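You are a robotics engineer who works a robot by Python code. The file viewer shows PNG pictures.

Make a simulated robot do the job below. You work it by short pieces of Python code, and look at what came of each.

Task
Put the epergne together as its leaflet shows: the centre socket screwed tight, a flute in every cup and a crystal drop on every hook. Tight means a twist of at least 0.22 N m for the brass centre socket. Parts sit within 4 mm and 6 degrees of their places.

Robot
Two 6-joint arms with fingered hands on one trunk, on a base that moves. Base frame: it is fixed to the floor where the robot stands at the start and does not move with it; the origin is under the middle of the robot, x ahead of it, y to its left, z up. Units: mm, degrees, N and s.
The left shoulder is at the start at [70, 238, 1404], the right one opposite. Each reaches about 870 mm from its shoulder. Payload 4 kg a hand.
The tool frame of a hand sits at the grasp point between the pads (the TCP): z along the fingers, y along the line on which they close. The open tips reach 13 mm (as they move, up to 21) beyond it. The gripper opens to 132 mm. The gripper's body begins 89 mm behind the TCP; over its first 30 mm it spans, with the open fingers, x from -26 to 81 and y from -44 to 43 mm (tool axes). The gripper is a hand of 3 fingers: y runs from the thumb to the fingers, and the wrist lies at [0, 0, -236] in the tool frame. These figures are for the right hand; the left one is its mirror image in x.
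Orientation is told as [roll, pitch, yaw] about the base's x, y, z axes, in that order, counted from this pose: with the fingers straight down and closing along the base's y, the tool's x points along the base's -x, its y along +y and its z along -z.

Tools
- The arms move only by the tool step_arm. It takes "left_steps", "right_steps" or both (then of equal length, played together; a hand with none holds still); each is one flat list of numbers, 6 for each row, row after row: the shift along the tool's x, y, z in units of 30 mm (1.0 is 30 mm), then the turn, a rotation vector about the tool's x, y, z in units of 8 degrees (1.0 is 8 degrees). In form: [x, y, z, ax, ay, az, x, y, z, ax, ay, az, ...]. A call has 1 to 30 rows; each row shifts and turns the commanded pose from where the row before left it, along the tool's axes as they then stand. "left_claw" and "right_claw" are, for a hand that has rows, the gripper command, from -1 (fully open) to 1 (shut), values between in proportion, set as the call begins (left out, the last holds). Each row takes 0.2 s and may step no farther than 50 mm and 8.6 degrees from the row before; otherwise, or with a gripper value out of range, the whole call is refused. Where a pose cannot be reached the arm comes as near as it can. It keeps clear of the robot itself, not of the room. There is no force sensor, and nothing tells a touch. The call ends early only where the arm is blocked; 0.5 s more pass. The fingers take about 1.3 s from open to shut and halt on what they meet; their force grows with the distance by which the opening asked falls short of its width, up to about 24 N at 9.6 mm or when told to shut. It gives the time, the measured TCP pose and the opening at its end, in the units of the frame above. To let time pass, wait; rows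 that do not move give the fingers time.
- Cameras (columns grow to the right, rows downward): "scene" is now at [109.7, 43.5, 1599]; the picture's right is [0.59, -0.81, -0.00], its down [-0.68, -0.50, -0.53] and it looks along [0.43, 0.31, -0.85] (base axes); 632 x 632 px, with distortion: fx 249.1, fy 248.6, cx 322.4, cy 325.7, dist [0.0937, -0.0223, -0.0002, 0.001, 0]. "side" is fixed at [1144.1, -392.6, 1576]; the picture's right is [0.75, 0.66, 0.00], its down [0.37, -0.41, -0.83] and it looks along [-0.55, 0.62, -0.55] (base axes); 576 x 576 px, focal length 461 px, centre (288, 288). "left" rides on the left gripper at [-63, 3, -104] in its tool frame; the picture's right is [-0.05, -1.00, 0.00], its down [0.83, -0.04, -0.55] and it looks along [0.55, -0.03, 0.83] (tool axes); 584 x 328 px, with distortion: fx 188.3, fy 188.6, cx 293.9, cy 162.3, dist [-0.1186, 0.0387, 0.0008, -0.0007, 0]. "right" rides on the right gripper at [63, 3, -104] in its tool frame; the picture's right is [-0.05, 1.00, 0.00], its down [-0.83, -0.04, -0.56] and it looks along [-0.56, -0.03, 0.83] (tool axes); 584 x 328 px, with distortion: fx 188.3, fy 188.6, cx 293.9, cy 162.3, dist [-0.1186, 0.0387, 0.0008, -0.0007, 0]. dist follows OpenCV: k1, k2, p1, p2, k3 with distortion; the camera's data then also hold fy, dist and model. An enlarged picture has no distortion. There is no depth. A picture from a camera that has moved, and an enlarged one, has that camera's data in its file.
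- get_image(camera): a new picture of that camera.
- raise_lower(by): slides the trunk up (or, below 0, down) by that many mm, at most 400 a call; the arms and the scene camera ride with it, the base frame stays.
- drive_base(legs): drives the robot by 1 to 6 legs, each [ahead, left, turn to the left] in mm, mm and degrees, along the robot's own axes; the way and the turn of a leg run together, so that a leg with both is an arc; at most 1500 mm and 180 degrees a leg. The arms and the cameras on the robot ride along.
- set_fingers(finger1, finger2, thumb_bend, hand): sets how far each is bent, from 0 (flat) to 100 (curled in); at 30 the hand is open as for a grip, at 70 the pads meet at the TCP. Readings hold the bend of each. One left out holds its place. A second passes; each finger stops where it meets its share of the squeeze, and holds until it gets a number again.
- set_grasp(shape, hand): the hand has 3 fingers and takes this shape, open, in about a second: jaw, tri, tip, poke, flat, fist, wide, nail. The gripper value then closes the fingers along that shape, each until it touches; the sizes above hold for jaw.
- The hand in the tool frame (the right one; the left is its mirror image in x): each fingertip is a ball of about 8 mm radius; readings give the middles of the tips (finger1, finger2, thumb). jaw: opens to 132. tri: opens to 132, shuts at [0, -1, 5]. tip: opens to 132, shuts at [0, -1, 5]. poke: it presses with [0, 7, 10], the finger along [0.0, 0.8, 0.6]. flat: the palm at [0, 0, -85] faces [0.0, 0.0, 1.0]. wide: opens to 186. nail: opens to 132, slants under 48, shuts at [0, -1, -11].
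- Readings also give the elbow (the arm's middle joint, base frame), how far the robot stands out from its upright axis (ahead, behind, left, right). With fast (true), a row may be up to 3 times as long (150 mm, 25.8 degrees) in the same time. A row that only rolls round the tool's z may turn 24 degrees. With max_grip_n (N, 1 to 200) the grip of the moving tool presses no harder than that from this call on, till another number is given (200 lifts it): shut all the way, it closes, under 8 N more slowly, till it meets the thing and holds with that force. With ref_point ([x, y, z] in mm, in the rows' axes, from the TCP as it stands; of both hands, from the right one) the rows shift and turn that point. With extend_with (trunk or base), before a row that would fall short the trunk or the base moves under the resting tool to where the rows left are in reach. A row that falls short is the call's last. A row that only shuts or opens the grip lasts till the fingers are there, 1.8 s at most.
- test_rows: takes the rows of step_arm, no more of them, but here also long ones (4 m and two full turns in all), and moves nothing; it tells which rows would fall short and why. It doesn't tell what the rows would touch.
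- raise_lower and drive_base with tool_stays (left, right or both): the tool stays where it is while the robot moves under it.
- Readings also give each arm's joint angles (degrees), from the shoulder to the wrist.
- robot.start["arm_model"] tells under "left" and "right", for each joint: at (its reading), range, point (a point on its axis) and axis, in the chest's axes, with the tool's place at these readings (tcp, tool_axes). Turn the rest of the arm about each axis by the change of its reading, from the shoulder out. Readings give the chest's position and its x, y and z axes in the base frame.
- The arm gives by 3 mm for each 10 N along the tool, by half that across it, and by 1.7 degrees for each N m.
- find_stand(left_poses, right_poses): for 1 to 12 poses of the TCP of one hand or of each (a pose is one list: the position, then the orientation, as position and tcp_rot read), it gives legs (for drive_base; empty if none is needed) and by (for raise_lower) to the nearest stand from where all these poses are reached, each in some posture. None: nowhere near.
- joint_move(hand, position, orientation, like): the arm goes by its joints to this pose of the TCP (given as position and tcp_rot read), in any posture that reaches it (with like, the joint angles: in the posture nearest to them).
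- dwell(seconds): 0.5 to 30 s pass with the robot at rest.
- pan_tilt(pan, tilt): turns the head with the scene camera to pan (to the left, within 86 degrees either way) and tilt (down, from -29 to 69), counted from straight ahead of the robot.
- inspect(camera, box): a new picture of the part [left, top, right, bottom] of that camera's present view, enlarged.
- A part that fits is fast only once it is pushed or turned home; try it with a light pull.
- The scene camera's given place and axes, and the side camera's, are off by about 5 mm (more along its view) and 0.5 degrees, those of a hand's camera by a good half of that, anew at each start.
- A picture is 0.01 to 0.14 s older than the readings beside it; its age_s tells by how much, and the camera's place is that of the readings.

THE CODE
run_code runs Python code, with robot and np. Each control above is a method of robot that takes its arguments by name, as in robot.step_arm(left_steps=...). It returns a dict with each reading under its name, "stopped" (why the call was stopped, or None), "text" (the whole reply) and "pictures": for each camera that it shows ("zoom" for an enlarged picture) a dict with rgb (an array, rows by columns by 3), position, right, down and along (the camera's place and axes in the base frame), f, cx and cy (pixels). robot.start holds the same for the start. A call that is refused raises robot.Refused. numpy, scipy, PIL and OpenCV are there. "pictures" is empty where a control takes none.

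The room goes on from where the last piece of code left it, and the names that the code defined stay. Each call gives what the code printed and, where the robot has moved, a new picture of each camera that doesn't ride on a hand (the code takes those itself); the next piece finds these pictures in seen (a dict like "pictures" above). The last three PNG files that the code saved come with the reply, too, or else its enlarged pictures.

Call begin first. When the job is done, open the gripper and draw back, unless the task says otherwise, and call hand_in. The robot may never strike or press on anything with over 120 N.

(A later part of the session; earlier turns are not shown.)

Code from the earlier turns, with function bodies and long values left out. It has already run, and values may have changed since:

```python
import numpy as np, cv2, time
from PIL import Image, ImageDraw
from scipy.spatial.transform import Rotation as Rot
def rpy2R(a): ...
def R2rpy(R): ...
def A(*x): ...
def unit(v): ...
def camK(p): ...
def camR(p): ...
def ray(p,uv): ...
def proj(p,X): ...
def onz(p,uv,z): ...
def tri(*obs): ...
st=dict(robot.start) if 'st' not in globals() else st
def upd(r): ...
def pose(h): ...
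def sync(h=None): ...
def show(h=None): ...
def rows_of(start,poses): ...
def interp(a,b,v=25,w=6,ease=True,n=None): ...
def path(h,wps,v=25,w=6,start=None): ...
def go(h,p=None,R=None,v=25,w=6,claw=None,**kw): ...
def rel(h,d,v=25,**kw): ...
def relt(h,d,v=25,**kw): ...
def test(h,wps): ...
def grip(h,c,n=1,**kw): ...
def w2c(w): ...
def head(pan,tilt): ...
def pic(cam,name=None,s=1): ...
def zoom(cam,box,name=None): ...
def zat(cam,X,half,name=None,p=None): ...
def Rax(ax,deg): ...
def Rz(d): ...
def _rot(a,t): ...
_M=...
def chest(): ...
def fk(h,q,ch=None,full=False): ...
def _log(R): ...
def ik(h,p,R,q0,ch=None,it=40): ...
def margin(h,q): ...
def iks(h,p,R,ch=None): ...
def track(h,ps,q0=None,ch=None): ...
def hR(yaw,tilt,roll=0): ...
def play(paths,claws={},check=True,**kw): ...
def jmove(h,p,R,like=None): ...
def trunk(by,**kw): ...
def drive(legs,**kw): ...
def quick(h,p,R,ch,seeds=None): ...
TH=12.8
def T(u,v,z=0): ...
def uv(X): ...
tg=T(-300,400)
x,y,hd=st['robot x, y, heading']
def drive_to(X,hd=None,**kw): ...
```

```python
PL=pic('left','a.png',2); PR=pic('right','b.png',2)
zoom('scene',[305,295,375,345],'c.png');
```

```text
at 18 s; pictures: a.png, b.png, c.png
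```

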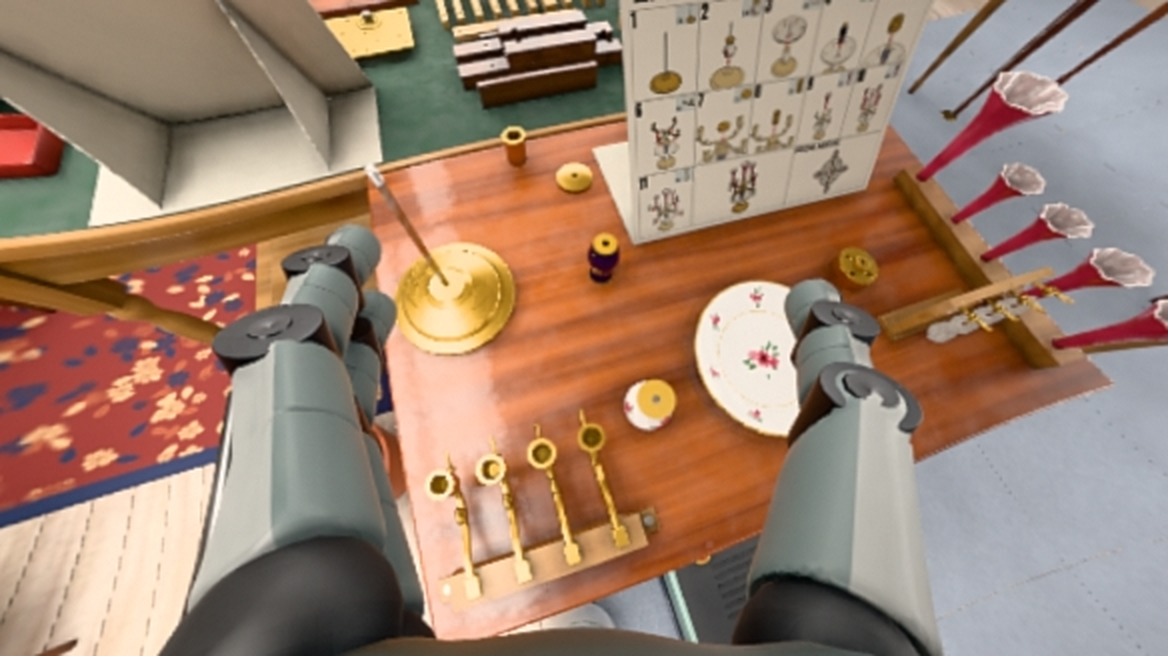

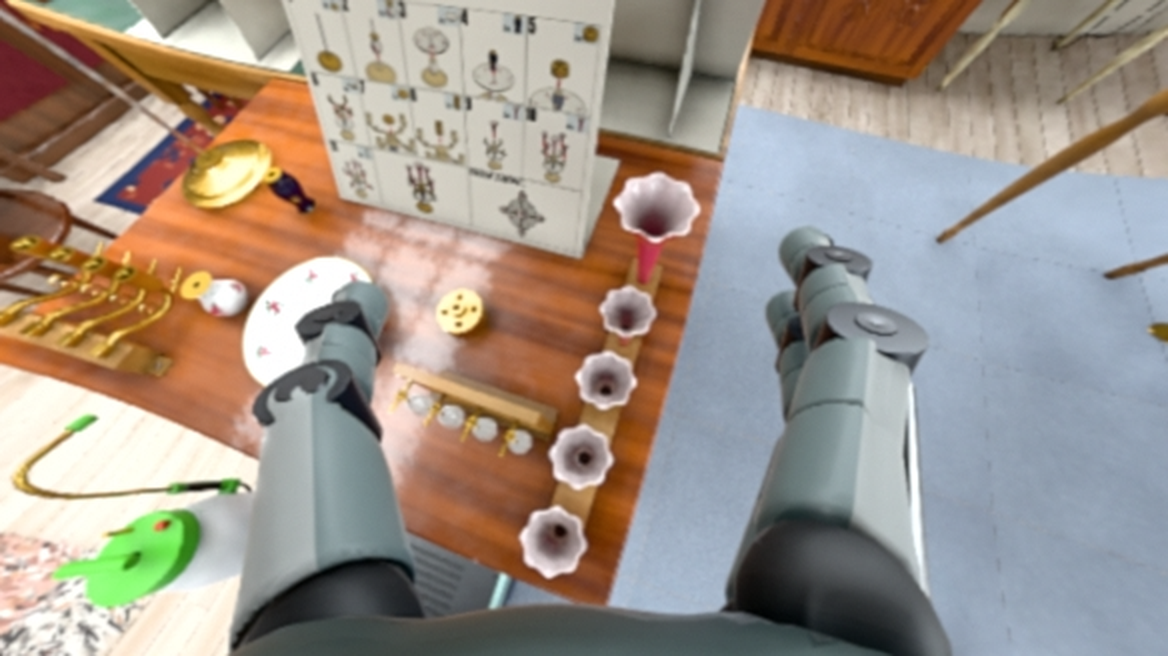

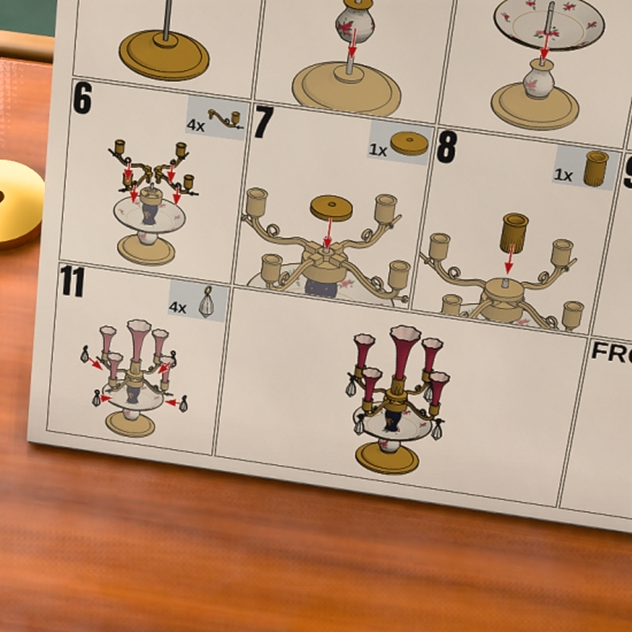

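```python
S2=pic('scene'); D=pic('side')
for n,a,b in [('leaf BR',(411,349),(371,419)),('leaf TR',(429,277),(468,353)),('leaf TL',(313,262),(501,250))]:
    X,e=tri((S2,a),(D,b)); print(n,uv(X),e)
print(uv(onz(S2,(308,334),783)))
def tiles(cam,nx,ny,box=None):
    p=pic(cam); H,W=p['rgb'].shape[:2]
    l,t,r_,b=box or (0,0,W,H); out=[]
    for j in range(ny):
        for i in range(nx):
            out.append(zoom(cam,[l+(r_-l)*i/nx,t+(b-t)*j/ny,l+(r_-l)*(i+1)/nx,t+(b-t)*(j+1)/ny]))
    return out
views=[]
t=time.time()
views.append(('left',tiles('left',3,3,(60,0,524,261))))
views.append(('right',tiles('right',3,3,(60,0,524,261))))
views.append(('scene',tiles('scene',3,2,(185,250,470,440))))
views.append(('side',tiles('side',3,3,(200,200,530,500))))
print(time.time()-t)
print({k:v for k,v in views[0][1][0].items() if k!='rgb'})
```

```text
leaf BR [388.41 155.93 793.1 ] [1.1 1.1]
leaf TR [ 539.18  162.01 1042.14] [1.54 1.54]
leaf TL [ 538.1   580.77 1045.26] [5.83 5.83]
[389.63 582.57 783.  ]
36.12157440185547
{'position': array([ 452. ,  754.2, 1239.3]), 'right': array([-0.09, -0.99,  0.04]), 'down': array([-0.93,  0.07, -0.36]), 'along': array([ 0.36, -0.07, -0.93]), 'f': 616.1, 'cx': 841.7, 'cy': 583.0, 'age_s': 0.08}
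at 18 s; pictures: 070_zoom.png, 071_zoom.png, 072_zoom.png
```

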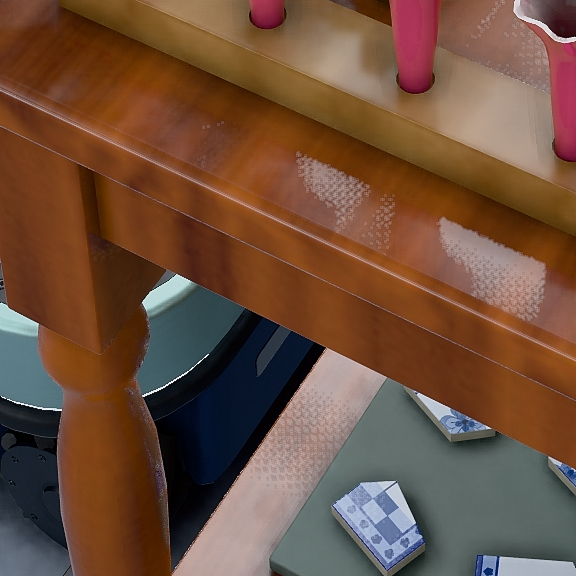

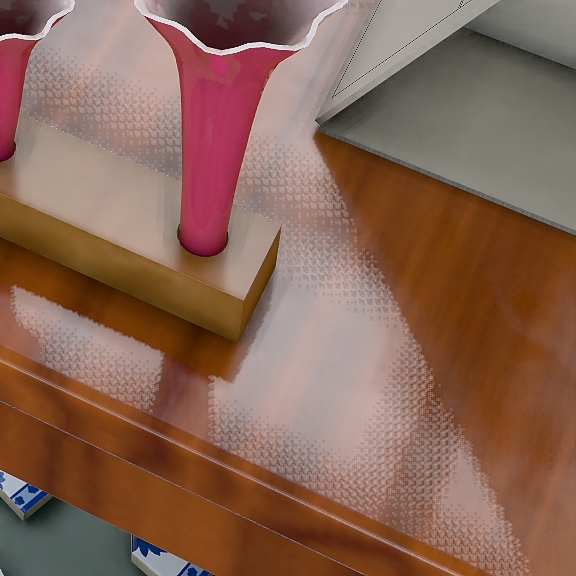

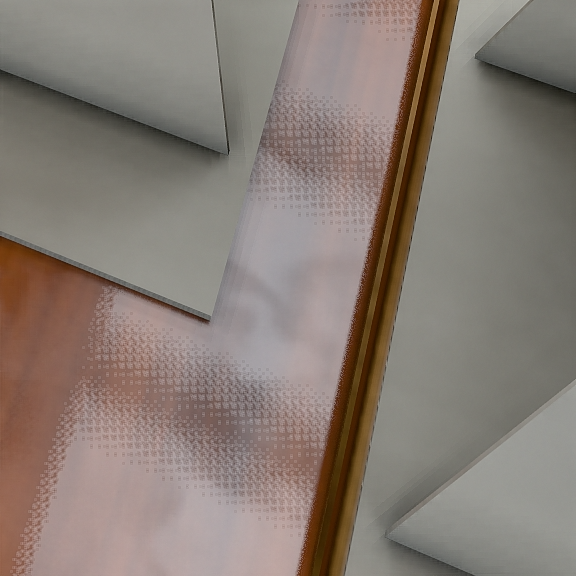

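```python
lib4 = r'''
ZT=782.
def hand_spheres(h,w=None):
    w=st[h+'_width'] if w is None else w
    s=1 if h=='right' else -1; out=[]
    for x,sy,nm in [(12,1,'f'),(-12,1,'f'),(0,-1,'th')]:
        for t,r in [(0,8),(.15,9),(.33,11),(.5,11),(.7,13),(.85,13),(1,13)]:
            y=(w/2+8)*(1-t)+34*t+ (np.sin(np.pi*t)*max(0,(100-w))*.15)
            out.append((x,sy*y,5-90*t,r,nm))
    for y in (-18,18):
        for z in (-112,-135): out.append((0,y,z,28,'palm'))
    for z,r in [(-165,38),(-200,42),(-236,55)]: out.append((0,0,z,r,'wrist'))
    out.append((s*65,3,-108,22,'cam')); out.append((s*42,3,-115,14,'cam'))
    return np.array([o[:4] for o in out],float),[o[4] for o in out]
def sd_caps(P,a,b,r):
    d=b-a; t=np.clip((P-a)@d/max(d@d,1e-9),0,1); return np.linalg.norm(P-a-t[:,None]*d,axis=1)-r
def sd_cyl(P,c,r,z0,z1):
    dr=np.linalg.norm(P[:,:2]-c[:2],axis=1)-r; dz=np.maximum(z0-P[:,2],P[:,2]-z1)
    return np.minimum(np.maximum(dr,dz),0)+np.hypot(np.maximum(dr,0),np.maximum(dz,0))
def sd_box(P,c,R,hs):
    q=np.abs((P-c)@R)-hs; return np.linalg.norm(np.maximum(q,0),axis=1)+np.minimum(q.max(1),0)
def tbox(u0,u1,v0,v1,z0,z1): return ('box',T((u0+u1)/2,(v0+v1)/2,(z0+z1)/2),Rz(TH),A(u1-u0,v1-v0,z1-z0)/2)
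def body(h,q,p=None,R=None,w=None,ch=None):
    a,Ra,pts,axs=fk(h,q,ch,True)
    if p is None: p,R=a,Ra
    S,n=hand_spheres(h,w); P=S[:,:3]@R.T+p; r=S[:,3]
    el=pts[2]; wr=pts[4]; sh=pts[1]; fa=pts[3]
    ex=np.array([wr+(fa-wr)*t for t in (.25,.5,.75,1)]+[el]+[el+(sh-el)*t for t in (.25,.5)])
    return np.vstack([P,ex]),np.r_[r,42,42,48,55,60,50,55],n+['fore']*4+['elbow','upper','upper']
def clear(h,ps,skip=(),w=None,q0=None,ch=None,k=4,other=True):
    q=A(st[h+'_joint angles']) if q0 is None else q0; best={}
    o='left' if h=='right' else 'right'
    Po,ro,no=body(o,A(st[o+'_joint angles']))
    for i,(p,R) in enumerate(ps):
        q,e=ik(h,p,R,q,ch); P,r,n=body(h,q,p,R,w,ch)
        for name,ob in OB.items():
            if any(name.startswith(s) for s in skip): continue
            d={'box':sd_box,'cyl':sd_cyl,'caps':sd_caps}[ob[0]](P,*ob[1:])-r; j=d.argmin()
            if name not in best or d[j]<best[name][0]: best[name]=(round(float(d[j])),n[j],i)
        if other:
            dd=np.linalg.norm(P[:,None]-Po[None],axis=2)-r[:,None]-ro[None]; j=np.unravel_index(dd.argmin(),dd.shape)
            if 'other' not in best or dd[j]<best['other'][0]: best['other']=(round(float(dd[j])),n[j[0]]+'-'+no[j[1]],i)
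    return sorted(best.items(),key=lambda x:x[1][0])[:k]
def chk(h,wps,skip=(),w=None,v=25,**kw):
    ps=path(h,wps,v); t=track(h,ps); print(h,'q',t[0].round(),'err',t[1],'margin',t[2],'jump',t[3],clear(h,ps,skip,w,**kw)); return ps
def safe(h,wps,skip=(),v=25,w=6,mn=8,claw=None,**kw):
    ps=path(h,wps,v,w); c=clear(h,ps,skip)
    if c[0][1][0]<mn: raise RuntimeError(f'clearance {c}')
    return play({h:ps},{h:claw},**kw)
def ortho(p,X,ex,ey,half,res=.25):
    n=int(2*half/res); g=(np.arange(n)-(n-1)/2)*res
    G=X+g[None,:,None]*ex+g[:,None,None]*ey
    m=proj(p,G.reshape(-1,3)).reshape(n,n,2).astype(np.float32)
    return cv2.remap(p['rgb'],m[...,0],m[...,1],cv2.INTER_CUBIC,borderMode=cv2.BORDER_CONSTANT)
def sheet(ims,name,cols=4):
    ims=[np.array(i) for i in ims]; h=max(i.shape[0] for i in ims); w=max(i.shape[1] for i in ims)
    rows=-(-len(ims)//cols); M=np.zeros((rows*(h+2),min(cols,len(ims))*(w+2),3),np.uint8)
    for k,i in enumerate(ims): y=(k//cols)*(h+2);x=(k%cols)*(w+2); M[y:y+i.shape[0],x:x+i.shape[1]]=i
    Image.fromarray(M).save(name)
def zmm(cam,X,mm,name=None,p=None):
    p=p or pic(cam); d=np.linalg.norm(np.array(X)-p['position']); 
    c=(np.array(X)-p['position'])@p['along']/d
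    u,v=proj(p,X); H,W=p['rgb'].shape[:2]
    if c<.35 or not(0<u<W and 0<v<H): return None
    hh=max(mm*p['f']/d/c**1.3,H/14)
    return zat(cam,X,hh*W/H,name,p)
'''
open('lib4.py','w').write(lib4); exec(lib4)
lt=np.degrees(np.arctan2(150,258))
OB={'table':tbox(0,625,0,932,700,ZT),
 'leaflet':('box',T(466,370,914),Rz(TH)@Rax([0,1,0],lt),A(4,214,152)),
 'leafback':tbox(389,580,156,584,ZT,ZT+4),'leafback2':tbox(480,580,200,540,ZT,940),
 'flutes':tbox(40,420,25,118,ZT,925),'bigflute':('cyl',T(372,72),48,ZT,958),
 'droprack':tbox(130,205,115,280,ZT,875),'armrack':tbox(25,215,660,910,ZT,865),
 'rod':('cyl',T(376,836),5,ZT,1025),'foot':('cyl',T(376,836),80,ZT,815),
 'white':('cyl',T(172,637),28,ZT,845),'blue':('cyl',T(358,634),22,ZT,865),
 'plate':('cyl',T(184,476),98,ZT,810),'hub':('cyl',T(260,281),30,ZT,820),
 'socket':('cyl',T(585,699),16,ZT,835),'cap':('cyl',T(537,632),28,ZT,795)}
eu=Rz(TH)@A(1,0,0); ev=Rz(TH)@A(0,1,0); ez=A(0,0,1)
lup=unit(T(539,0,1043)-T(389,0,785))
def LP(v,s): return T(389,v,785)+lup*s
LM={}
for i,(v_,s_) in enumerate([(520,265),(535,150),(450,50),(370,150),(250,50),(200,215),(320,215)]): LM['L%d'%i]=(LP(v_,s_),-ev,-lup,30)
LM['plate']=(T(184,476,787),-ev,-eu,30); LM['hub']=(T(260,281,810),-ev,-eu,32); LM['white']=(T(172,637,842),-ev,-eu,26)
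LM['cap']=(T(537,632,792),-ev,-eu,34); LM['screw']=(T(55,672,788),-ev,-eu,20); LM['blue']=(T(358,634,860),-ev,-eu,20)
def survey(cam,keys=None):
    p=pic(cam); out={}
    for k,(X,ex,ey,hf) in LM.items():
        if keys and k not in keys: continue
        z=zmm(cam,X,hf*1.4,p=p)
        if z is not None: out[k]=z
    return dict(cam=cam,z=out,pose=pose(cam) if cam in('left','right') else None)
V=[survey('scene'),survey('side'),survey('left')]
ims=[]
for k,(X,ex,ey,hf) in LM.items():
    for v_ in V: ims.append(ortho(v_['z'][k],X,ex,ey,hf,hf/80) if k in v_['z'] else np.zeros((160,160,3),np.uint8))
sheet(ims,'a.png',9)
```

```text
at 18 s; pictures: a.png
```

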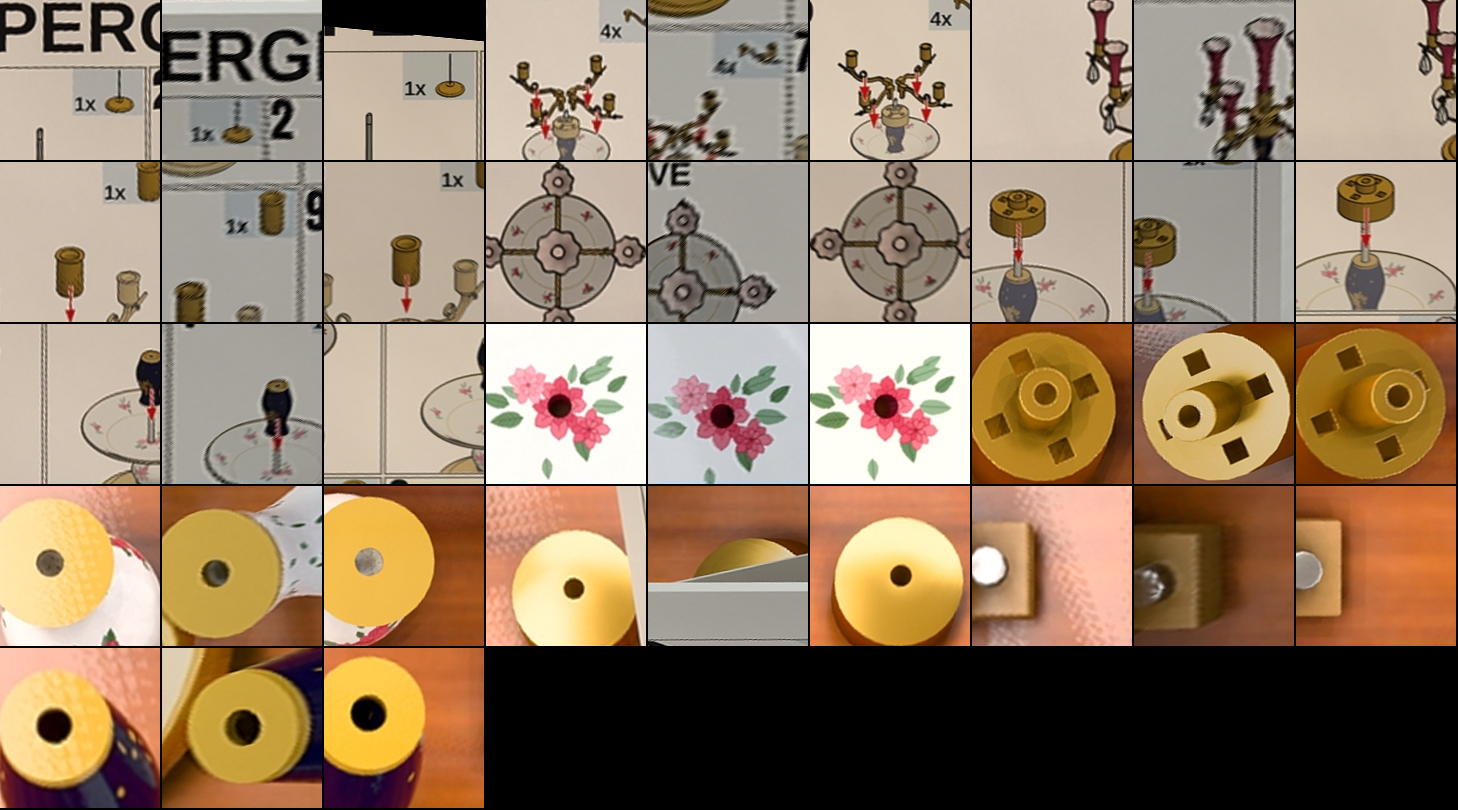

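```python
LM.pop('screw'); LM.pop('cap')
LM['L2']=(LP(420,55),-ev,-lup,30); LM['L6']=(LP(290,215),-ev,-lup,30); LM['L3']=(LP(370,140),-ev,-lup,30)
def TR(yaw,tilt,roll=0): return hR(yaw+TH,tilt,roll)
LPS=[(T(220,560,1050),TR(-30,65,0)),(T(200,540,930),TR(-25,75,0)),(T(240,480,980),TR(-60,45,0)),(T(270,520,1000),TR(-20,35,-50)),(T(270,540,1000),TR(-20,45,55)),(T(150,700,1100),TR(-20,55,0))]
RPS=[(T(220,280,1080),TR(30,65,180)),(T(200,320,980),TR(25,65,180)),(T(240,340,1000),TR(60,45,180)),(T(270,300,1020),TR(20,35,230)),(T(270,280,1020),TR(20,45,125)),(T(150,100,1130),TR(20,55,180))]
chk('left',LPS); chk('right',RPS);
```

```text
left q [-33.  51.   0. 126.  29. -28. 105.] err 0.2 margin 9.4 jump 18.6 [('armrack', (68, 'f', 14)), ('white', (70, 'f', 14)), ('plate', (107, 'f', 14)), ('blue', (108, 'f', 16))]
right q [-40.  72.   0. 130.   5. -24. 146.] err 0.1 margin 6.7 jump 28.3 [('droprack', (88, 'f', 15)), ('flutes', (119, 'f', 45)), ('bigflute', (123, 'f', 49)), ('hub', (139, 'f', 15))]
at 18 s; pictures: none, as the robot has not moved
```

```python
V=[survey('scene'),survey('side'),survey('left')]
for wp in LPS:
    safe('left',[wp],mn=40); show('left'); V.append(survey('left'))
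Image.fromarray(pic('left')['rgb']).save('a.png')
```

```text
left [ 578.1  580.8 1050.6] [ -0.1 -64.9 -17. ] w 131.8 err [-0.37 -1.02  0.6 ] [-0.01  0.11  0.11] q [-15.0, 5.2, 0.0, 107.4, 48.7, -38.9, 40.5]
left [561.8 555.3 931.9] [ -0.2 -74.9 -11.7] w 131.8 err [-1.59 -2.59  1.9 ] [-0.03  0.11  0.31] q [-13.5, -1.2, 0.0, 76.1, 111.8, -26.2, -32.1]
left [613.5 506.9 981.6] [  0.  -44.9 -47. ] w 131.8 err [-2.19 -1.34  1.6 ] [0.07 0.07 0.2 ] q [6.6, -2.9, 0.0, 85.3, 37.6, -70.5, 23.4]
STOPPED None
clock: 27.8
left_position: [628.0, 538.5, 996.8]
left_tcp_rot: [-26.0, -32.0, 24.7]
left_width: 131.8
left_shape: jaw
left_bend: [30.0, 30.0, 30.0]
left_fingertips: [[-11.8, 74.2, 4.5], [12.0, 74.0, 5.2], [0.3, -75.0, 4.1]]
left_joint angles: [1.6, -10.2, 0.0, 95.0, 12.4, -62.5, 88.8]
left_elbow: [172.9, 512.3, 1171.0]
left hand out of reach, approached as far as the arm can: row 12 (row 12: the arm would meet the robot's body; short by 3.0 mm and 5.0 degrees)
right_position: [650.9, 100.9, 1128.5]
right_tcp_rot: [-0.3, 55.0, -146.9]
right_width: 132.1
right_shape: jaw
right_bend: [30.0, 30.0, 30.0]
right_fingertips: [[11.7, 73.6, 5.0], [-11.7, 74.2, 5.2], [-0.2, -75.3, 3.6]]
right_joint angles: [-32.7, 68.9, 0.0, 123.6, 26.5, -21.6, 123.9]
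right_elbow: [262.2, -200.4, 1370.1]
left joints allow a turn about the tool's z of: [260.0, -80.0]
trunk travel left (down, up): [-930.0, 10.0]
robot x, y, heading: [107.7, 316.3, 12.9]
stands out: [587.0, 268.0, 299.0, 617.0]
chest position: [110.0, 313.3, 1484.1]
chest axes: [[0.9738, 0.2275, -0.0015], [-0.2275, 0.9738, 0.0013], [0.0018, -0.0009, 1.0]]
head pan, tilt: [9.9, 55.0]
Traceback (most recent call last):
  File "code15", line 4, in <module>
    safe('left',[wp],mn=40); show('left'); V.append(survey('left'))
    ~~~~^^^^^^^^^^^^^^^^^^^
RuntimeError: stopped
at 28 s; pictures: scene, side, 183_zoom.png, 184_zoom.png, 185_zoom.png
```

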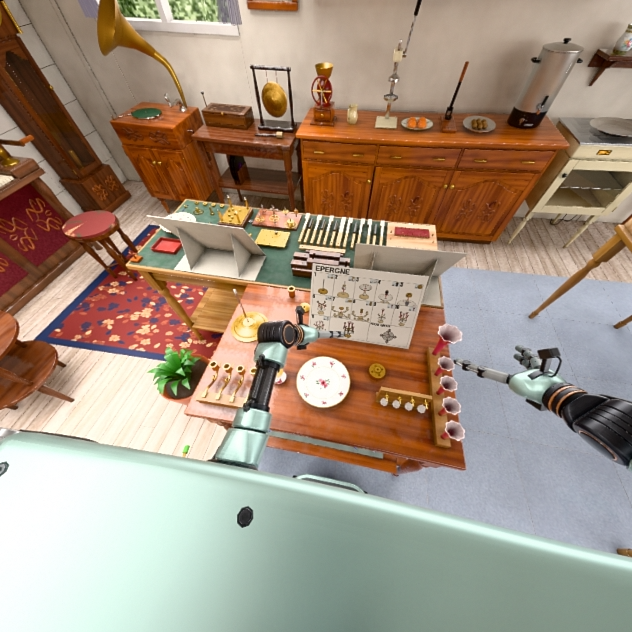

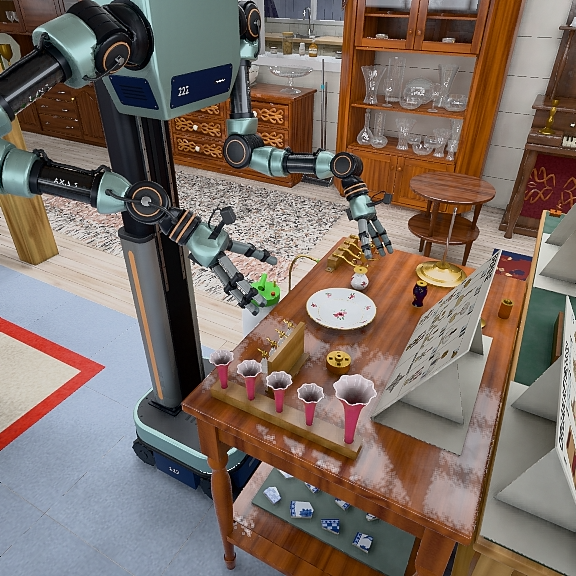

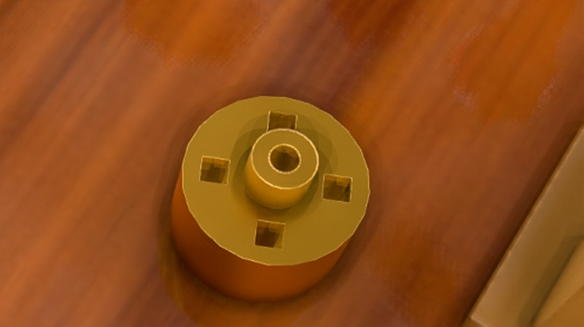

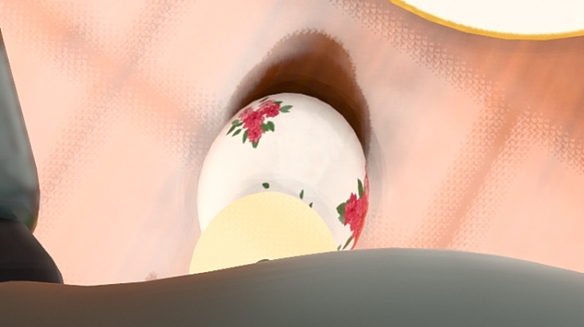

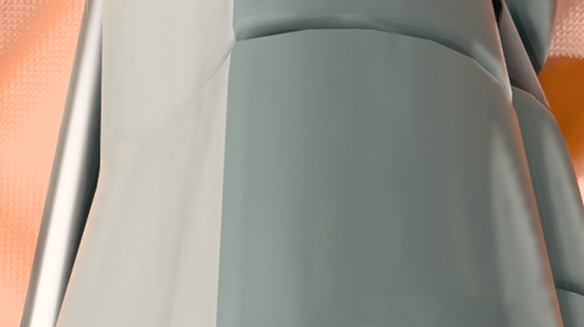

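```python
V.append(survey('right'))
for wp in RPS:
    safe('right',[wp],mn=40); show('right'); V.append(survey('right'))
head(-10,45); V.append(survey('scene')); head(10,55)
Image.fromarray(pic('right')['rgb']).save('a.png')
```

```text
right [ 640.7  306.3 1080.6] [   0.4   65.  -136.7] w 132.1 err [ 0.2  -2.48  0.6 ] [-0.12 -0.12  0.14] q [-15.6, -0.6, 0.0, 113.4, 40.2, -43.8, 44.3]
STOPPED None
clock: 32.5
left_position: [628.9, 540.0, 995.5]
left_tcp_rot: [-25.9, -32.2, 24.6]
left_width: 131.8
left_shape: jaw
left_bend: [30.0, 30.0, 30.0]
left_fingertips: [[-11.8, 74.2, 4.5], [12.0, 74.0, 5.2], [0.3, -75.0, 4.1]]
left_joint angles: [1.6, -10.2, 0.0, 95.0, 12.4, -62.5, 88.6]
left_elbow: [172.9, 512.3, 1171.0]
right_position: [617.6, 337.5, 996.1]
right_tcp_rot: [0.1, 65.0, -141.4]
right_width: 132.1
right_shape: jaw
right_bend: [30.0, 30.0, 30.0]
right_fingertips: [[11.7, 73.6, 5.0], [-11.7, 74.2, 5.2], [-0.2, -75.3, 3.6]]
right_joint angles: [-18.2, -10.0, 0.0, 99.3, 45.4, -30.2, 26.8]
right_elbow: [148.9, 137.6, 1176.0]
right hand out of reach, approached as far as the arm can: row 5 (row 5: the arm would meet the robot's body; short by 6.0 mm and 0.0 degrees)
right joints allow a turn about the tool's z of: [140.0, -200.0]
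trunk travel left (down, up): [-930.0, 10.0]
robot x, y, heading: [107.7, 316.3, 12.9]
stands out: [586.0, 268.0, 301.0, 301.0]
chest position: [107.6, 314.8, 1484.1]
chest axes: [[0.9738, 0.2275, -0.0015], [-0.2275, 0.9738, 0.0], [0.0014, 0.0003, 1.0]]
head pan, tilt: [9.9, 55.0]
Traceback (most recent call last):
  File "code16", line 4, in <module>
    safe('right',[wp],mn=40); show('right'); V.append(survey('right'))
    ~~~~^^^^^^^^^^^^^^^^^^^^
RuntimeError: stopped
at 33 s; pictures: scene, side, 209_zoom.png, 210_zoom.png, 211_zoom.png
```

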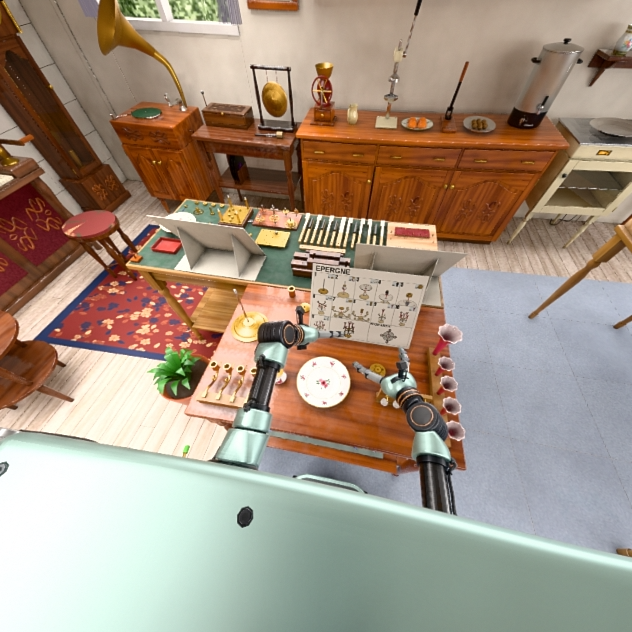

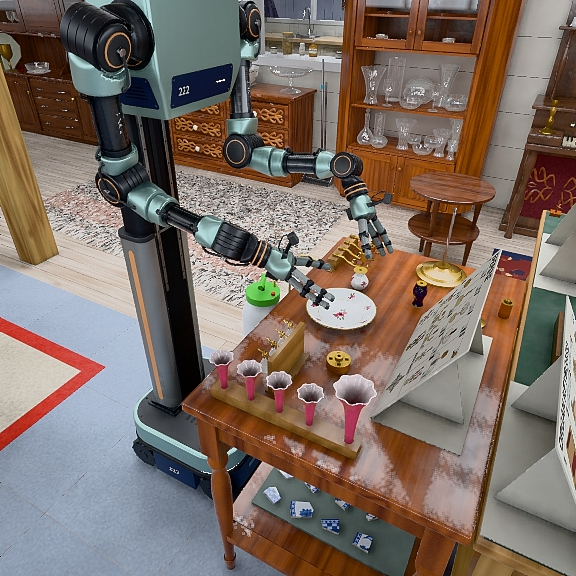

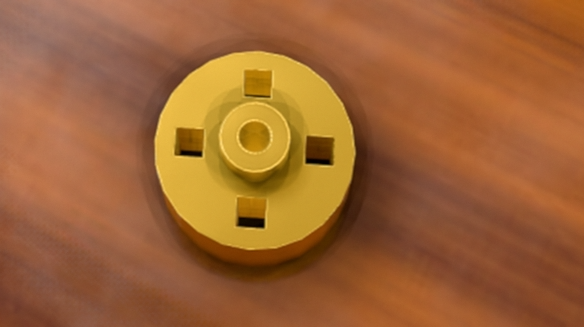

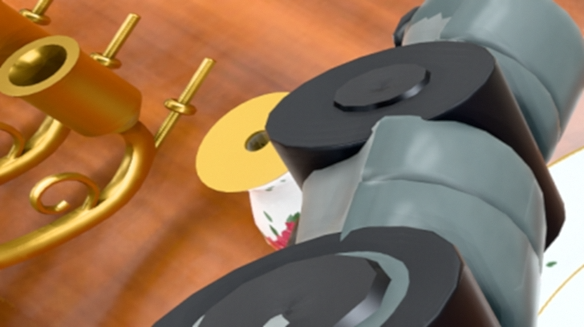

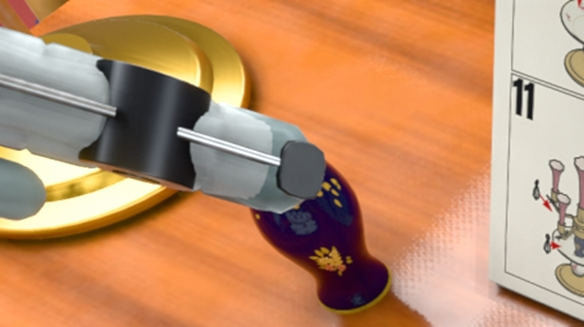

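```python
for h in _M: _M[h]['rng'][1,0]=-8.5
V.append(survey('right'))
sync()
safe('left',[(T(250,600,1030),TR(-20,35,-50))],mn=40); V.append(survey('left'))
for wp in [(T(240,300,1000),TR(60,45,180)),(T(270,230,1070),TR(20,35,230)),(T(270,230,1070),TR(20,45,125)),(T(150,100,1130),TR(20,55,180))]:
    safe('right',[wp],mn=40); show('right'); V.append(survey('right'))
for wp in [(T(250,600,1020),TR(-20,45,55)),(T(150,700,1100),TR(-20,55,0))]:
    safe('left',[wp],mn=40); show('left'); V.append(survey('left'))
head(-10,45); V.append(survey('scene')); head(10,55); V.append(survey('scene'))
Image.fromarray(pic('right')['rgb']).save('a.png')
```

```text
Traceback (most recent call last):
  File "code17", line 5, in <module>
    safe('left',[(T(250,600,1030),TR(-20,35,-50))],mn=40); V.append(survey('left'))
    ~~~~^^^^^^^^^^^^^^^^^^^^^^^^^^^^^^^^^^^^^^^^^^^^^^^^^
RuntimeError: left path not reachable by my model (array([  2.35,   0.69,   0.  , 103.6 ,  12.69, -72.97, 119.71]), np.float64(6.2), np.float64(0.0), np.float64(6.2))
at 33 s; pictures: 222_zoom.png, 223_zoom.png, 224_zoom.png
```

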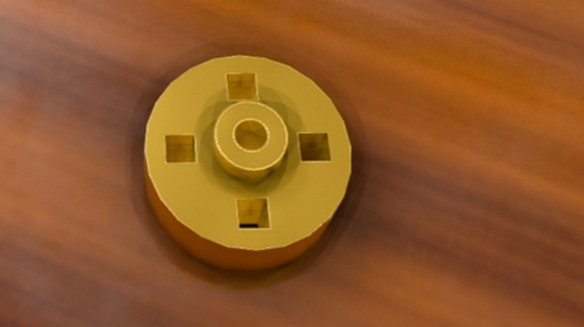

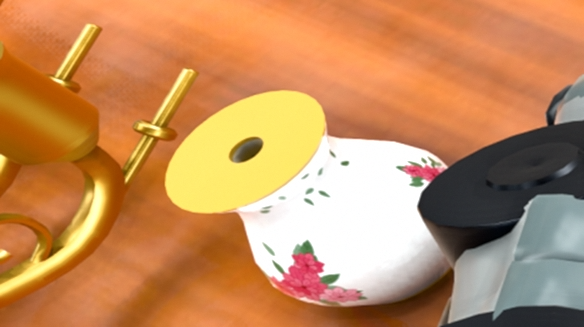

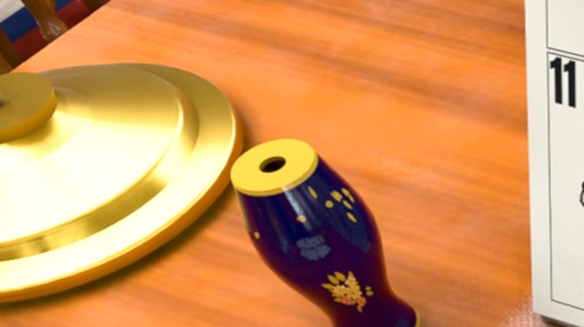

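```python
rel('left',ev*40+ez*10,check=False); rel('right',-ev*40+ez*10,check=False)
safe('left',[(T(250,600,1030),TR(-20,35,-50))],mn=40); V.append(survey('left'))
for wp in [(T(240,300,1000),TR(60,45,180)),(T(270,230,1070),TR(20,35,230)),(T(270,230,1070),TR(20,45,125)),(T(150,100,1130),TR(20,55,180))]:
    safe('right',[wp],mn=40); show('right'); V.append(survey('right'))
for wp in [(T(250,600,1020),TR(-20,45,55)),(T(150,700,1100),TR(-20,55,0))]:
    safe('left',[wp],mn=40); show('left'); V.append(survey('left'))
head(-10,45); V.append(survey('scene')); head(10,55); V.append(survey('scene'))
Image.fromarray(pic('right')['rgb']).save('a.png')
```

```text
right [654.9 332.6 999.2] [  -0.1   45.2 -107.1] w 132.1 err [-0.67 -0.12 -0.8 ] [0.21 0.01 0.17] q [6.1, 2.3, 0.0, 89.0, 42.2, -73.0, 25.7]
right [ 700.1  271.2 1070. ] [-28.4  21.9 157.2] w 132.1 err [-0.23  0.1   0.  ] [ 0.06 -0.31 -0.03] q [6.1, -3.2, 0.0, 106.7, 8.5, -79.4, 120.7]
right [ 698.6  272.6 1070.4] [ 39.4  24.  -83.4] w 132.1 err [-1.73  1.5   0.4 ] [ 0.08 -0.06  0.11] q [-0.2, -1.2, 0.0, 109.1, 14.1, -66.3, 14.1]
right [ 612.2  118.2 1129.6] [  -0.6   55.  -147.4] w 132.1 err [ 0.08  0.45 -0.4 ] [0.29 0.19 0.29] q [-41.4, 74.8, 0.0, 130.3, -0.8, -23.4, 153.2]
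left [ 597.5  626.9 1019.5] [ 39.2 -23.9 -70.6] w 131.8 err [-1.36 -0.58 -0.5 ] [-0.01  0.11  0.21] q [-4.7, 2.9, 0.0, 104.6, 19.2, -57.5, 12.2]
left [ 478.3  703.2 1100.6] [ -0.6 -54.6  -6.7] w 131.8 err [-0.89  0.36  0.6 ] [-0.29  0.44  0.01] q [-33.5, 52.0, 0.0, 126.3, 28.1, -28.0, 106.7]
at 59 s; pictures: scene, side, a.png
```

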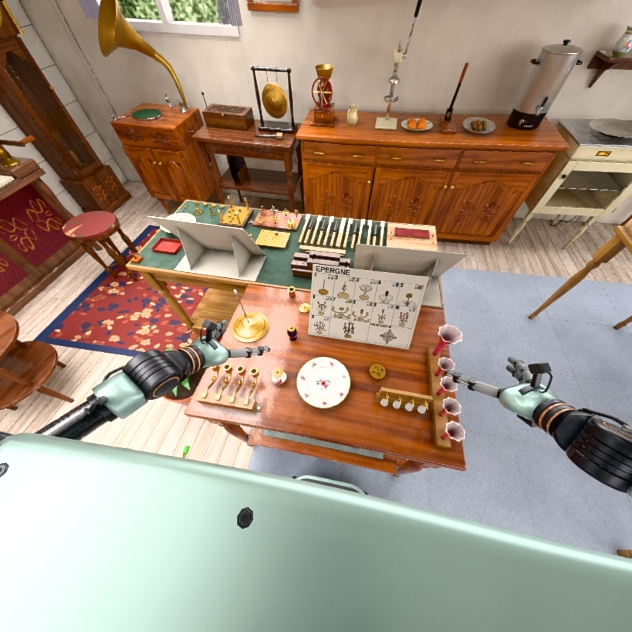

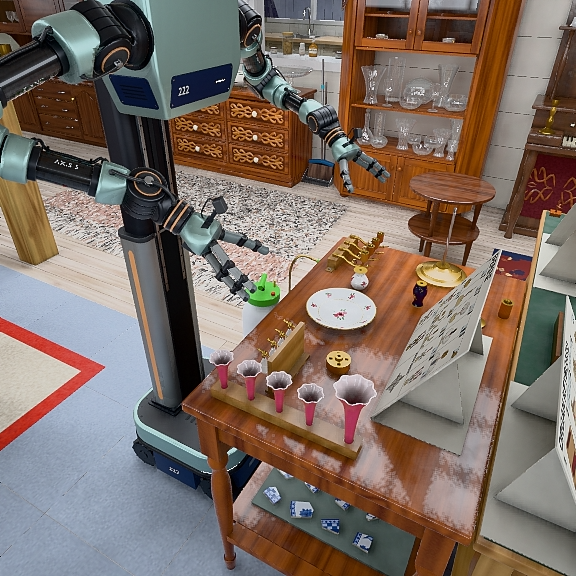

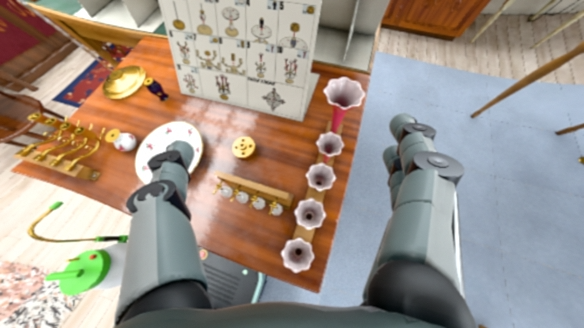

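```python
from scipy.optimize import least_squares
CAL={c:np.zeros(6) for c in ['left','right','scene','side']}
def fix(p,cam,x=None):
    x=CAL[cam] if x is None else x
    q=dict(p); R=camR(p); q['position']=np.array(p['position'])+R@x[:3]
    R=R@Rot.from_rotvec(np.radians(x[3:])).as_matrix(); q['right'],q['down'],q['along']=R.T
    return q
def gray(i): return cv2.GaussianBlur(cv2.cvtColor(i,cv2.COLOR_RGB2GRAY).astype(np.float32),(0,0),1.2)
def match(tp,im):
    c=cv2.matchTemplate(im,tp,cv2.TM_CCOEFF_NORMED); _,m,_,(x,y)=cv2.minMaxLoc(c)
    if 0<x<c.shape[1]-1 and 0<y<c.shape[0]-1:
        dx=.5*(c[y,x-1]-c[y,x+1])/(c[y,x-1]-2*c[y,x]+c[y,x+1]); dy=.5*(c[y-1,x]-c[y+1,x])/(c[y-1,x]-2*c[y,x]+c[y+1,x])
    else: return 0,0,0
    return m,x+dx-(c.shape[1]-1)/2,y+dy-(c.shape[0]-1)/2
def calib():
    obs=[]
    for k,(X,ex,ey,hf) in LM.items():
        th={'hub':9,'white':9,'blue':9,'plate':22}.get(k,24)
        XX=X+(ez*0)
        tp=gray(ortho(fix(V[0]['z'][k],'scene'),X,ex,ey,th))
        for i,v_ in enumerate(V):
            if k not in v_['z']: continue
            p=fix(v_['z'][k],v_['cam'])
            m,dx,dy=match(tp,gray(ortho(p,X,ex,ey,th+22)))
            if m>.8: obs.append((k,i,proj(p,X+ex*dx*.25+ey*dy*.25),m))
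    return obs
LM0=dict(LM)
for k in ['hub','white','blue']: LM.pop(k)
obs=calib(); print(len(obs))
cams=list(CAL); keys=list(LM)
def solve(obs):
    x0=np.r_[np.concatenate([CAL[c] for c in cams]),np.concatenate([LM[k][0] for k in keys]),np.zeros(3*len(V))]
    def res(x):
        out=[]; nk=24+3*len(keys)
        for k,i,u_,m in obs:
            c=V[i]['cam']; p=fix(V[i]['z'][k],c,x[6*cams.index(c):][:6]); X=x[24+3*keys.index(k):][:3]
            Xc=camR(p).T@(X-p['position']-x[nk+3*i:][:3]); 
            out+=list((Xc[:2]/Xc[2]-(u_-A(p['cx'],p['cy']))/p['f'])*Xc[2]/np.hypot(.25,Xc[2]*.0006))
        for j,c in enumerate(cams):
            s=1 if c in('scene','side') else .6
            out+=list(x[6*j:6*j+3]/(5*s))+list(x[6*j+3:6*j+6]/(.5*s))
        out+=list(x[nk:]/.6)
        return np.array(out)
    s=least_squares(res,x0,loss='soft_l1'); 
    for j,c in enumerate(cams): CAL[c]=s.x[6*j:6*j+6]
    for j,k in enumerate(keys): LM[k]=(s.x[24+3*j:][:3],)+LM[k][1:]
    r=res(s.x)[:2*len(obs)].reshape(-1,2)
    print('rms',np.sqrt((r**2).mean()),np.abs(r).max()); print(CAL)
    print(s.x[24+3*len(keys):].reshape(-1,3).T)
    return s
s=solve(obs)
for k in keys: print(k,uv(LM[k][0]),sum(o[0]==k for o in obs))
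print([(v_['cam'],sum(o[1]==i for o in obs)) for i,v_ in enumerate(V)])
```

```text
113
rms 0.6309268599623395 4.602370155882131
{'left': array([-0.01,  1.06,  4.55, -0.3 , -0.36, -0.18]), 'right': array([ 3.78,  1.9 ,  1.81, -0.06,  0.15,  0.19]), 'scene': array([-0.65, -1.77, -2.01, -0.1 , -0.2 ,  0.06]), 'side': array([-0.83, -1.83, -3.16, -0.09,  0.23, -0.16])}
[[-0.07  0.    0.04 -0.5   0.3  -0.19  0.04 -0.18 -0.27 -0.07  0.91 -0.37 -0.1   1.46  0.76 -0.31  0.07 -0.13]
 [ 0.16 -0.02  0.36  0.05 -0.88  0.34  0.04  0.01  0.85  0.06 -1.32  0.45  0.92 -0.56 -0.24 -0.49 -0.52  0.21]
 [ 0.03  0.04  0.17 -0.54  0.51  0.24  0.51 -0.79  0.52 -0.47 -0.6   0.28  0.03 -0.13  0.15 -0.31  0.02 -0.01]]
L0 [ 522.01  523.9  1014.76] 7
L1 [463.85 539.07 914.76] 16
L2 [416.02 424.23 832.14] 18
L3 [458.77 374.04 905.91] 16
L4 [413.49 253.76 827.52] 16
L5 [496.38 203.78 970.94] 12
L6 [496.2  293.66 970.91] 12
plate [183.68 480.42 784.71] 16
[('scene', 8), ('side', 8), ('left', 7), ('left', 8), ('left', 5), ('left', 4), ('right', 6), ('right', 8), ('right', 7), ('left', 7), ('right', 3), ('right', 6), ('right', 6), ('right', 6), ('left', 3), ('left', 5), ('scene', 8), ('scene', 8)]
at 59 s; pictures: none, as the robot has not moved
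```

```python
lib5 = r'''
def pic(cam,name=None,s=1):
    p=fix(robot.get_image(camera=cam)['pictures'][cam],cam)
    if name:
        im=Image.fromarray(p['rgb']); im.resize((int(im.width*s),int(im.height*s)),Image.LANCZOS).save(name)
    return p
def zoom(cam,box,name=None):
    p=fix(robot.inspect(camera=cam,box=[int(round(b)) for b in box])['pictures']['zoom'],cam)
    if name: Image.fromarray(p['rgb']).save(name)
    return p
def grid(p,X,ex,ey,half,N=480,step=10,marks=(),lab=''):
    """rectified view; labels are offsets along ex (top) and along -ey (left)"""
    res=2*half/N; im=Image.fromarray(ortho(p,np.array(X,float),ex,ey,half+1e-6,res)); d=ImageDraw.Draw(im,'RGBA'); c=(N-1)/2
    k=int(half//step)
    for i in range(-k,k+1):
        t=c+i*step/res; col=(0,255,255,150) if i==0 else (0,255,255,60)
        d.line([(t,0),(t,N)],fill=col); d.line([(0,t),(N,t)],fill=col)
        d.text((t+2,1),str(i*step),fill=(255,255,255,255),stroke_width=1,stroke_fill=(0,0,0,255)); d.text((1,t+1),str(-i*step),fill=(255,255,255,255),stroke_width=1,stroke_fill=(0,0,0,255))
    n=np.cross(ex,ey)
    for M in marks:
        M=np.atleast_2d(M); o=np.array(p['position']); D_=M-o; Q=o+D_*(((X-o)@n)/(D_@n))[:,None]
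        for a,b in zip((Q-X)@ex/res+c,(Q-X)@ey/res+c):
            r=1 if len(M)>1 else 2.5
            d.ellipse([a-r,b-r,a+r,b+r],fill=(0,255,0,255))
    if lab: d.text((N/2,N-14),lab,fill=(255,255,0,255),stroke_width=1,stroke_fill=(0,0,0,255))
    return np.array(im)
def sidev(p,X,half,**k):
    d=np.array(X)-p['position']; d[2]=0; d=unit(d); return grid(p,X,np.cross(d,ez),-ez,half,**k)
def facev(p,X,half,**k):
    d=unit(np.array(X)-p['position']); ex=unit(np.cross(d,ez)); return grid(p,X,ex,np.cross(d,ex),half,**k)
def topv(p,X,half,**k): return grid(p,X,-ev,-eu,half,**k)
def circ(X,r,n=36,ax=None):
    ax=ez if ax is None else unit(ax); a=unit(np.cross(ax,[0.3,1,0.1])); b=np.cross(ax,a); t=np.linspace(0,2*np.pi,n,endpoint=False)
    return np.array(X)+r*(np.cos(t)[:,None]*a+np.sin(t)[:,None]*b)
def fitc(ps,X,rs,win=3.,fixz=False,fixr=False,ax=None,it=3,tilt=False):
    """fit concentric circles (radii rs) to image edges"""
    X=np.array(X,float); rs=np.array(rs,float); ax=ez.copy() if ax is None else unit(ax)
    ims=[cv2.GaussianBlur(p['rgb'].astype(np.float32),(0,0),1.) for p in ps]
    for k in range(it):
        O=[];Dr=[];J=[]; w=max(win*.6**k,.7)
        for p,im in zip(ps,ims):
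            for j,r in enumerate(rs):
                ww=min(w,r*.6); s=np.arange(-ww,ww+.01,.1); n=72
                P=np.array([circ(X,r+t,n,ax) for t in s]); m=proj(p,P.reshape(-1,3)).reshape(len(s),n,2).astype(np.float32)
                g=cv2.remap(im,m[...,0],m[...,1],cv2.INTER_LINEAR,borderMode=cv2.BORDER_REPLICATE)
                G=np.linalg.norm(g[2:]-g[:-2],axis=2); i=G.argmax(0); gm=G.max(0)
                for a in range(n):
                    if 0<i[a]<len(G)-1 and gm[a]>.35*np.median(gm):
                        o,d=ray(p,m[i[a]+1,a].astype(float)); O.append(o);Dr.append(d);J.append(j)
        O=np.array(O);Dr=np.array(Dr);J=np.array(J)
        def res(x):
            a=unit(ax+A(x[3],x[4],0)) if tilt else ax
            Q=O+Dr*(((x[:3]-O)@a)/(Dr@a))[:,None]
            e=np.linalg.norm(Q-x[:3],axis=1)-x[5:][J]
            return np.r_[e,(x[:3]-X)@ax*(100 if fixz else .01),(x[5:]-rs)*(100 if fixr else .01),x[3:5]]
        s_=least_squares(res,np.r_[X,0,0,rs],loss='cauchy',f_scale=.25); X=s_.x[:3]; rs=s_.x[5:]
        if tilt: ax=unit(ax+A(s_.x[3],s_.x[4],0))
    q=(np.abs(s_.fun[:len(O)])<.4).sum()/(72*len(ps)*len(rs))
    return (X,rs,round(q,2),ax) if tilt else (X,rs,round(q,2))
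'''
open('lib5.py','w').write(lib5); exec(lib5)
def VZ(k,idx): return [fix(V[i]['z'][k],V[i]['cam']) for i in idx if k in V[i]['z']]
ims=[];G={}
for k,X,rs in [('white',T(173,650,840),[21,4.4]),('blue',T(358,643,860),[14,4.4]),('hub',T(260,285,810),[29]),('plate',T(183.7,480.4,784.7),[4.4])]:
    ps=VZ(k,[0,1,2,17] if k!='hub' else [0,1,5,7,8])
    G[k]=fitc(ps,X,rs,5 if k!='plate' else 2,it=5); print(k,uv(G[k][0]),G[k][1:])
    ims+=[topv(p,G[k][0],35,N=300,marks=[circ(G[k][0],r) for r in G[k][1]]) for p in ps[:4]]
sheet(ims,'a.png',4)
```

```text
white [172.83 651.57 840.12] (array([21.01,  4.47]), np.float64(0.88))
blue [357.54 644.59 860.75] (array([14.7 ,  4.26]), np.float64(0.45))
hub [261.   288.06 804.17] (array([29.88]), np.float64(0.79))
plate [182.91 482.69 784.96] (array([4.47]), np.float64(0.94))
at 59 s; pictures: a.png
```

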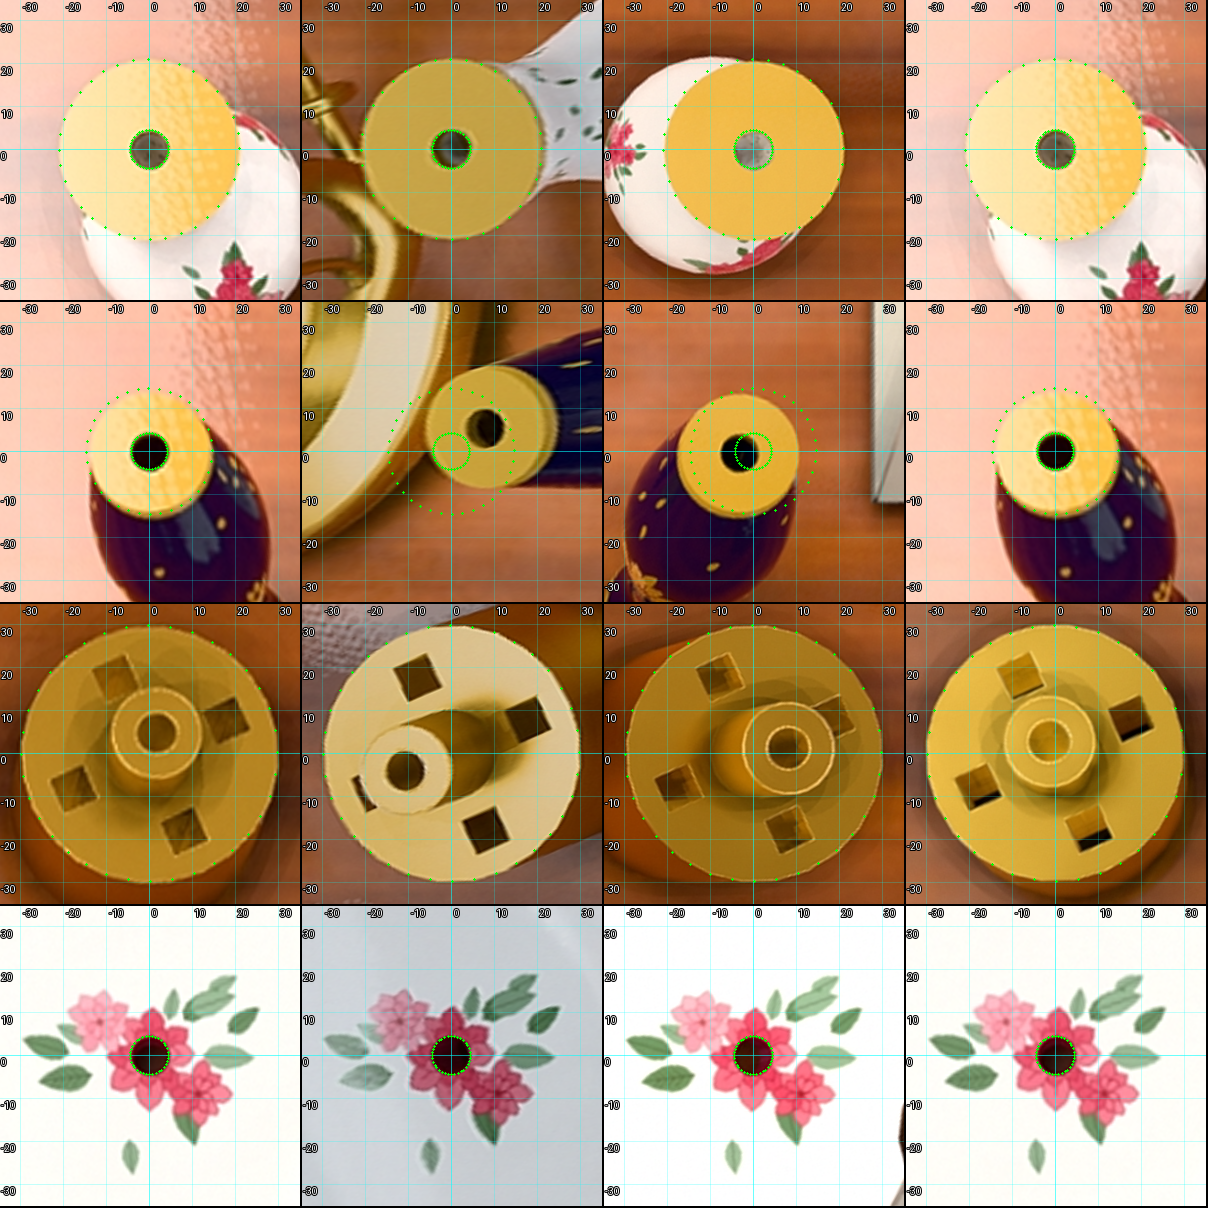

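```python
def shots(X,mm,cams=('scene','side','left','right')):
    out=[zmm(c,X,mm) for c in cams]; return [o for o in out if o is not None]
ps=VZ('blue',[0,1,2,17]); G['blue']=fitc(ps,T(355,644,853),[14,4.4],4,it=5); print('blue',uv(G['blue'][0]),G['blue'][1:])
ims=[topv(p,G['blue'][0],35,N=400,marks=[circ(G['blue'][0],r) for r in G['blue'][1]]) for p in ps[:3]]
ps=shots(T(183,482.7,800),110,('scene','side','left'))
G['rim']=fitc(ps,T(183,482.7,803),[95],7,it=6); print('rim',uv(G['rim'][0]),G['rim'][1:])
ims+=[topv(p,G['rim'][0],110,N=400,step=20,marks=[circ(G['rim'][0],r,72) for r in G['rim'][1]]) for p in ps[:3]]
ps=shots(T(376,840,800),95,('scene','side','left'))
ims+=[topv(p,T(376,840,815),100,N=400,step=20) for p in ps[:3]]
PF=ps
sheet(ims,'a.png',3)
ps=shots(T(376,840,1015),30,('scene','side','left')); PRod=ps
sheet([facev(p,T(376,840,1015),30,N=400) for p in ps],'b.png',3)
```

```text
blue [354.36 643.94 852.98] (array([11.91,  4.46]), np.float64(0.39))
rim [182.79 482.57 810.7 ] (array([97.31]), np.float64(0.57))
at 59 s; pictures: a.png, b.png
```

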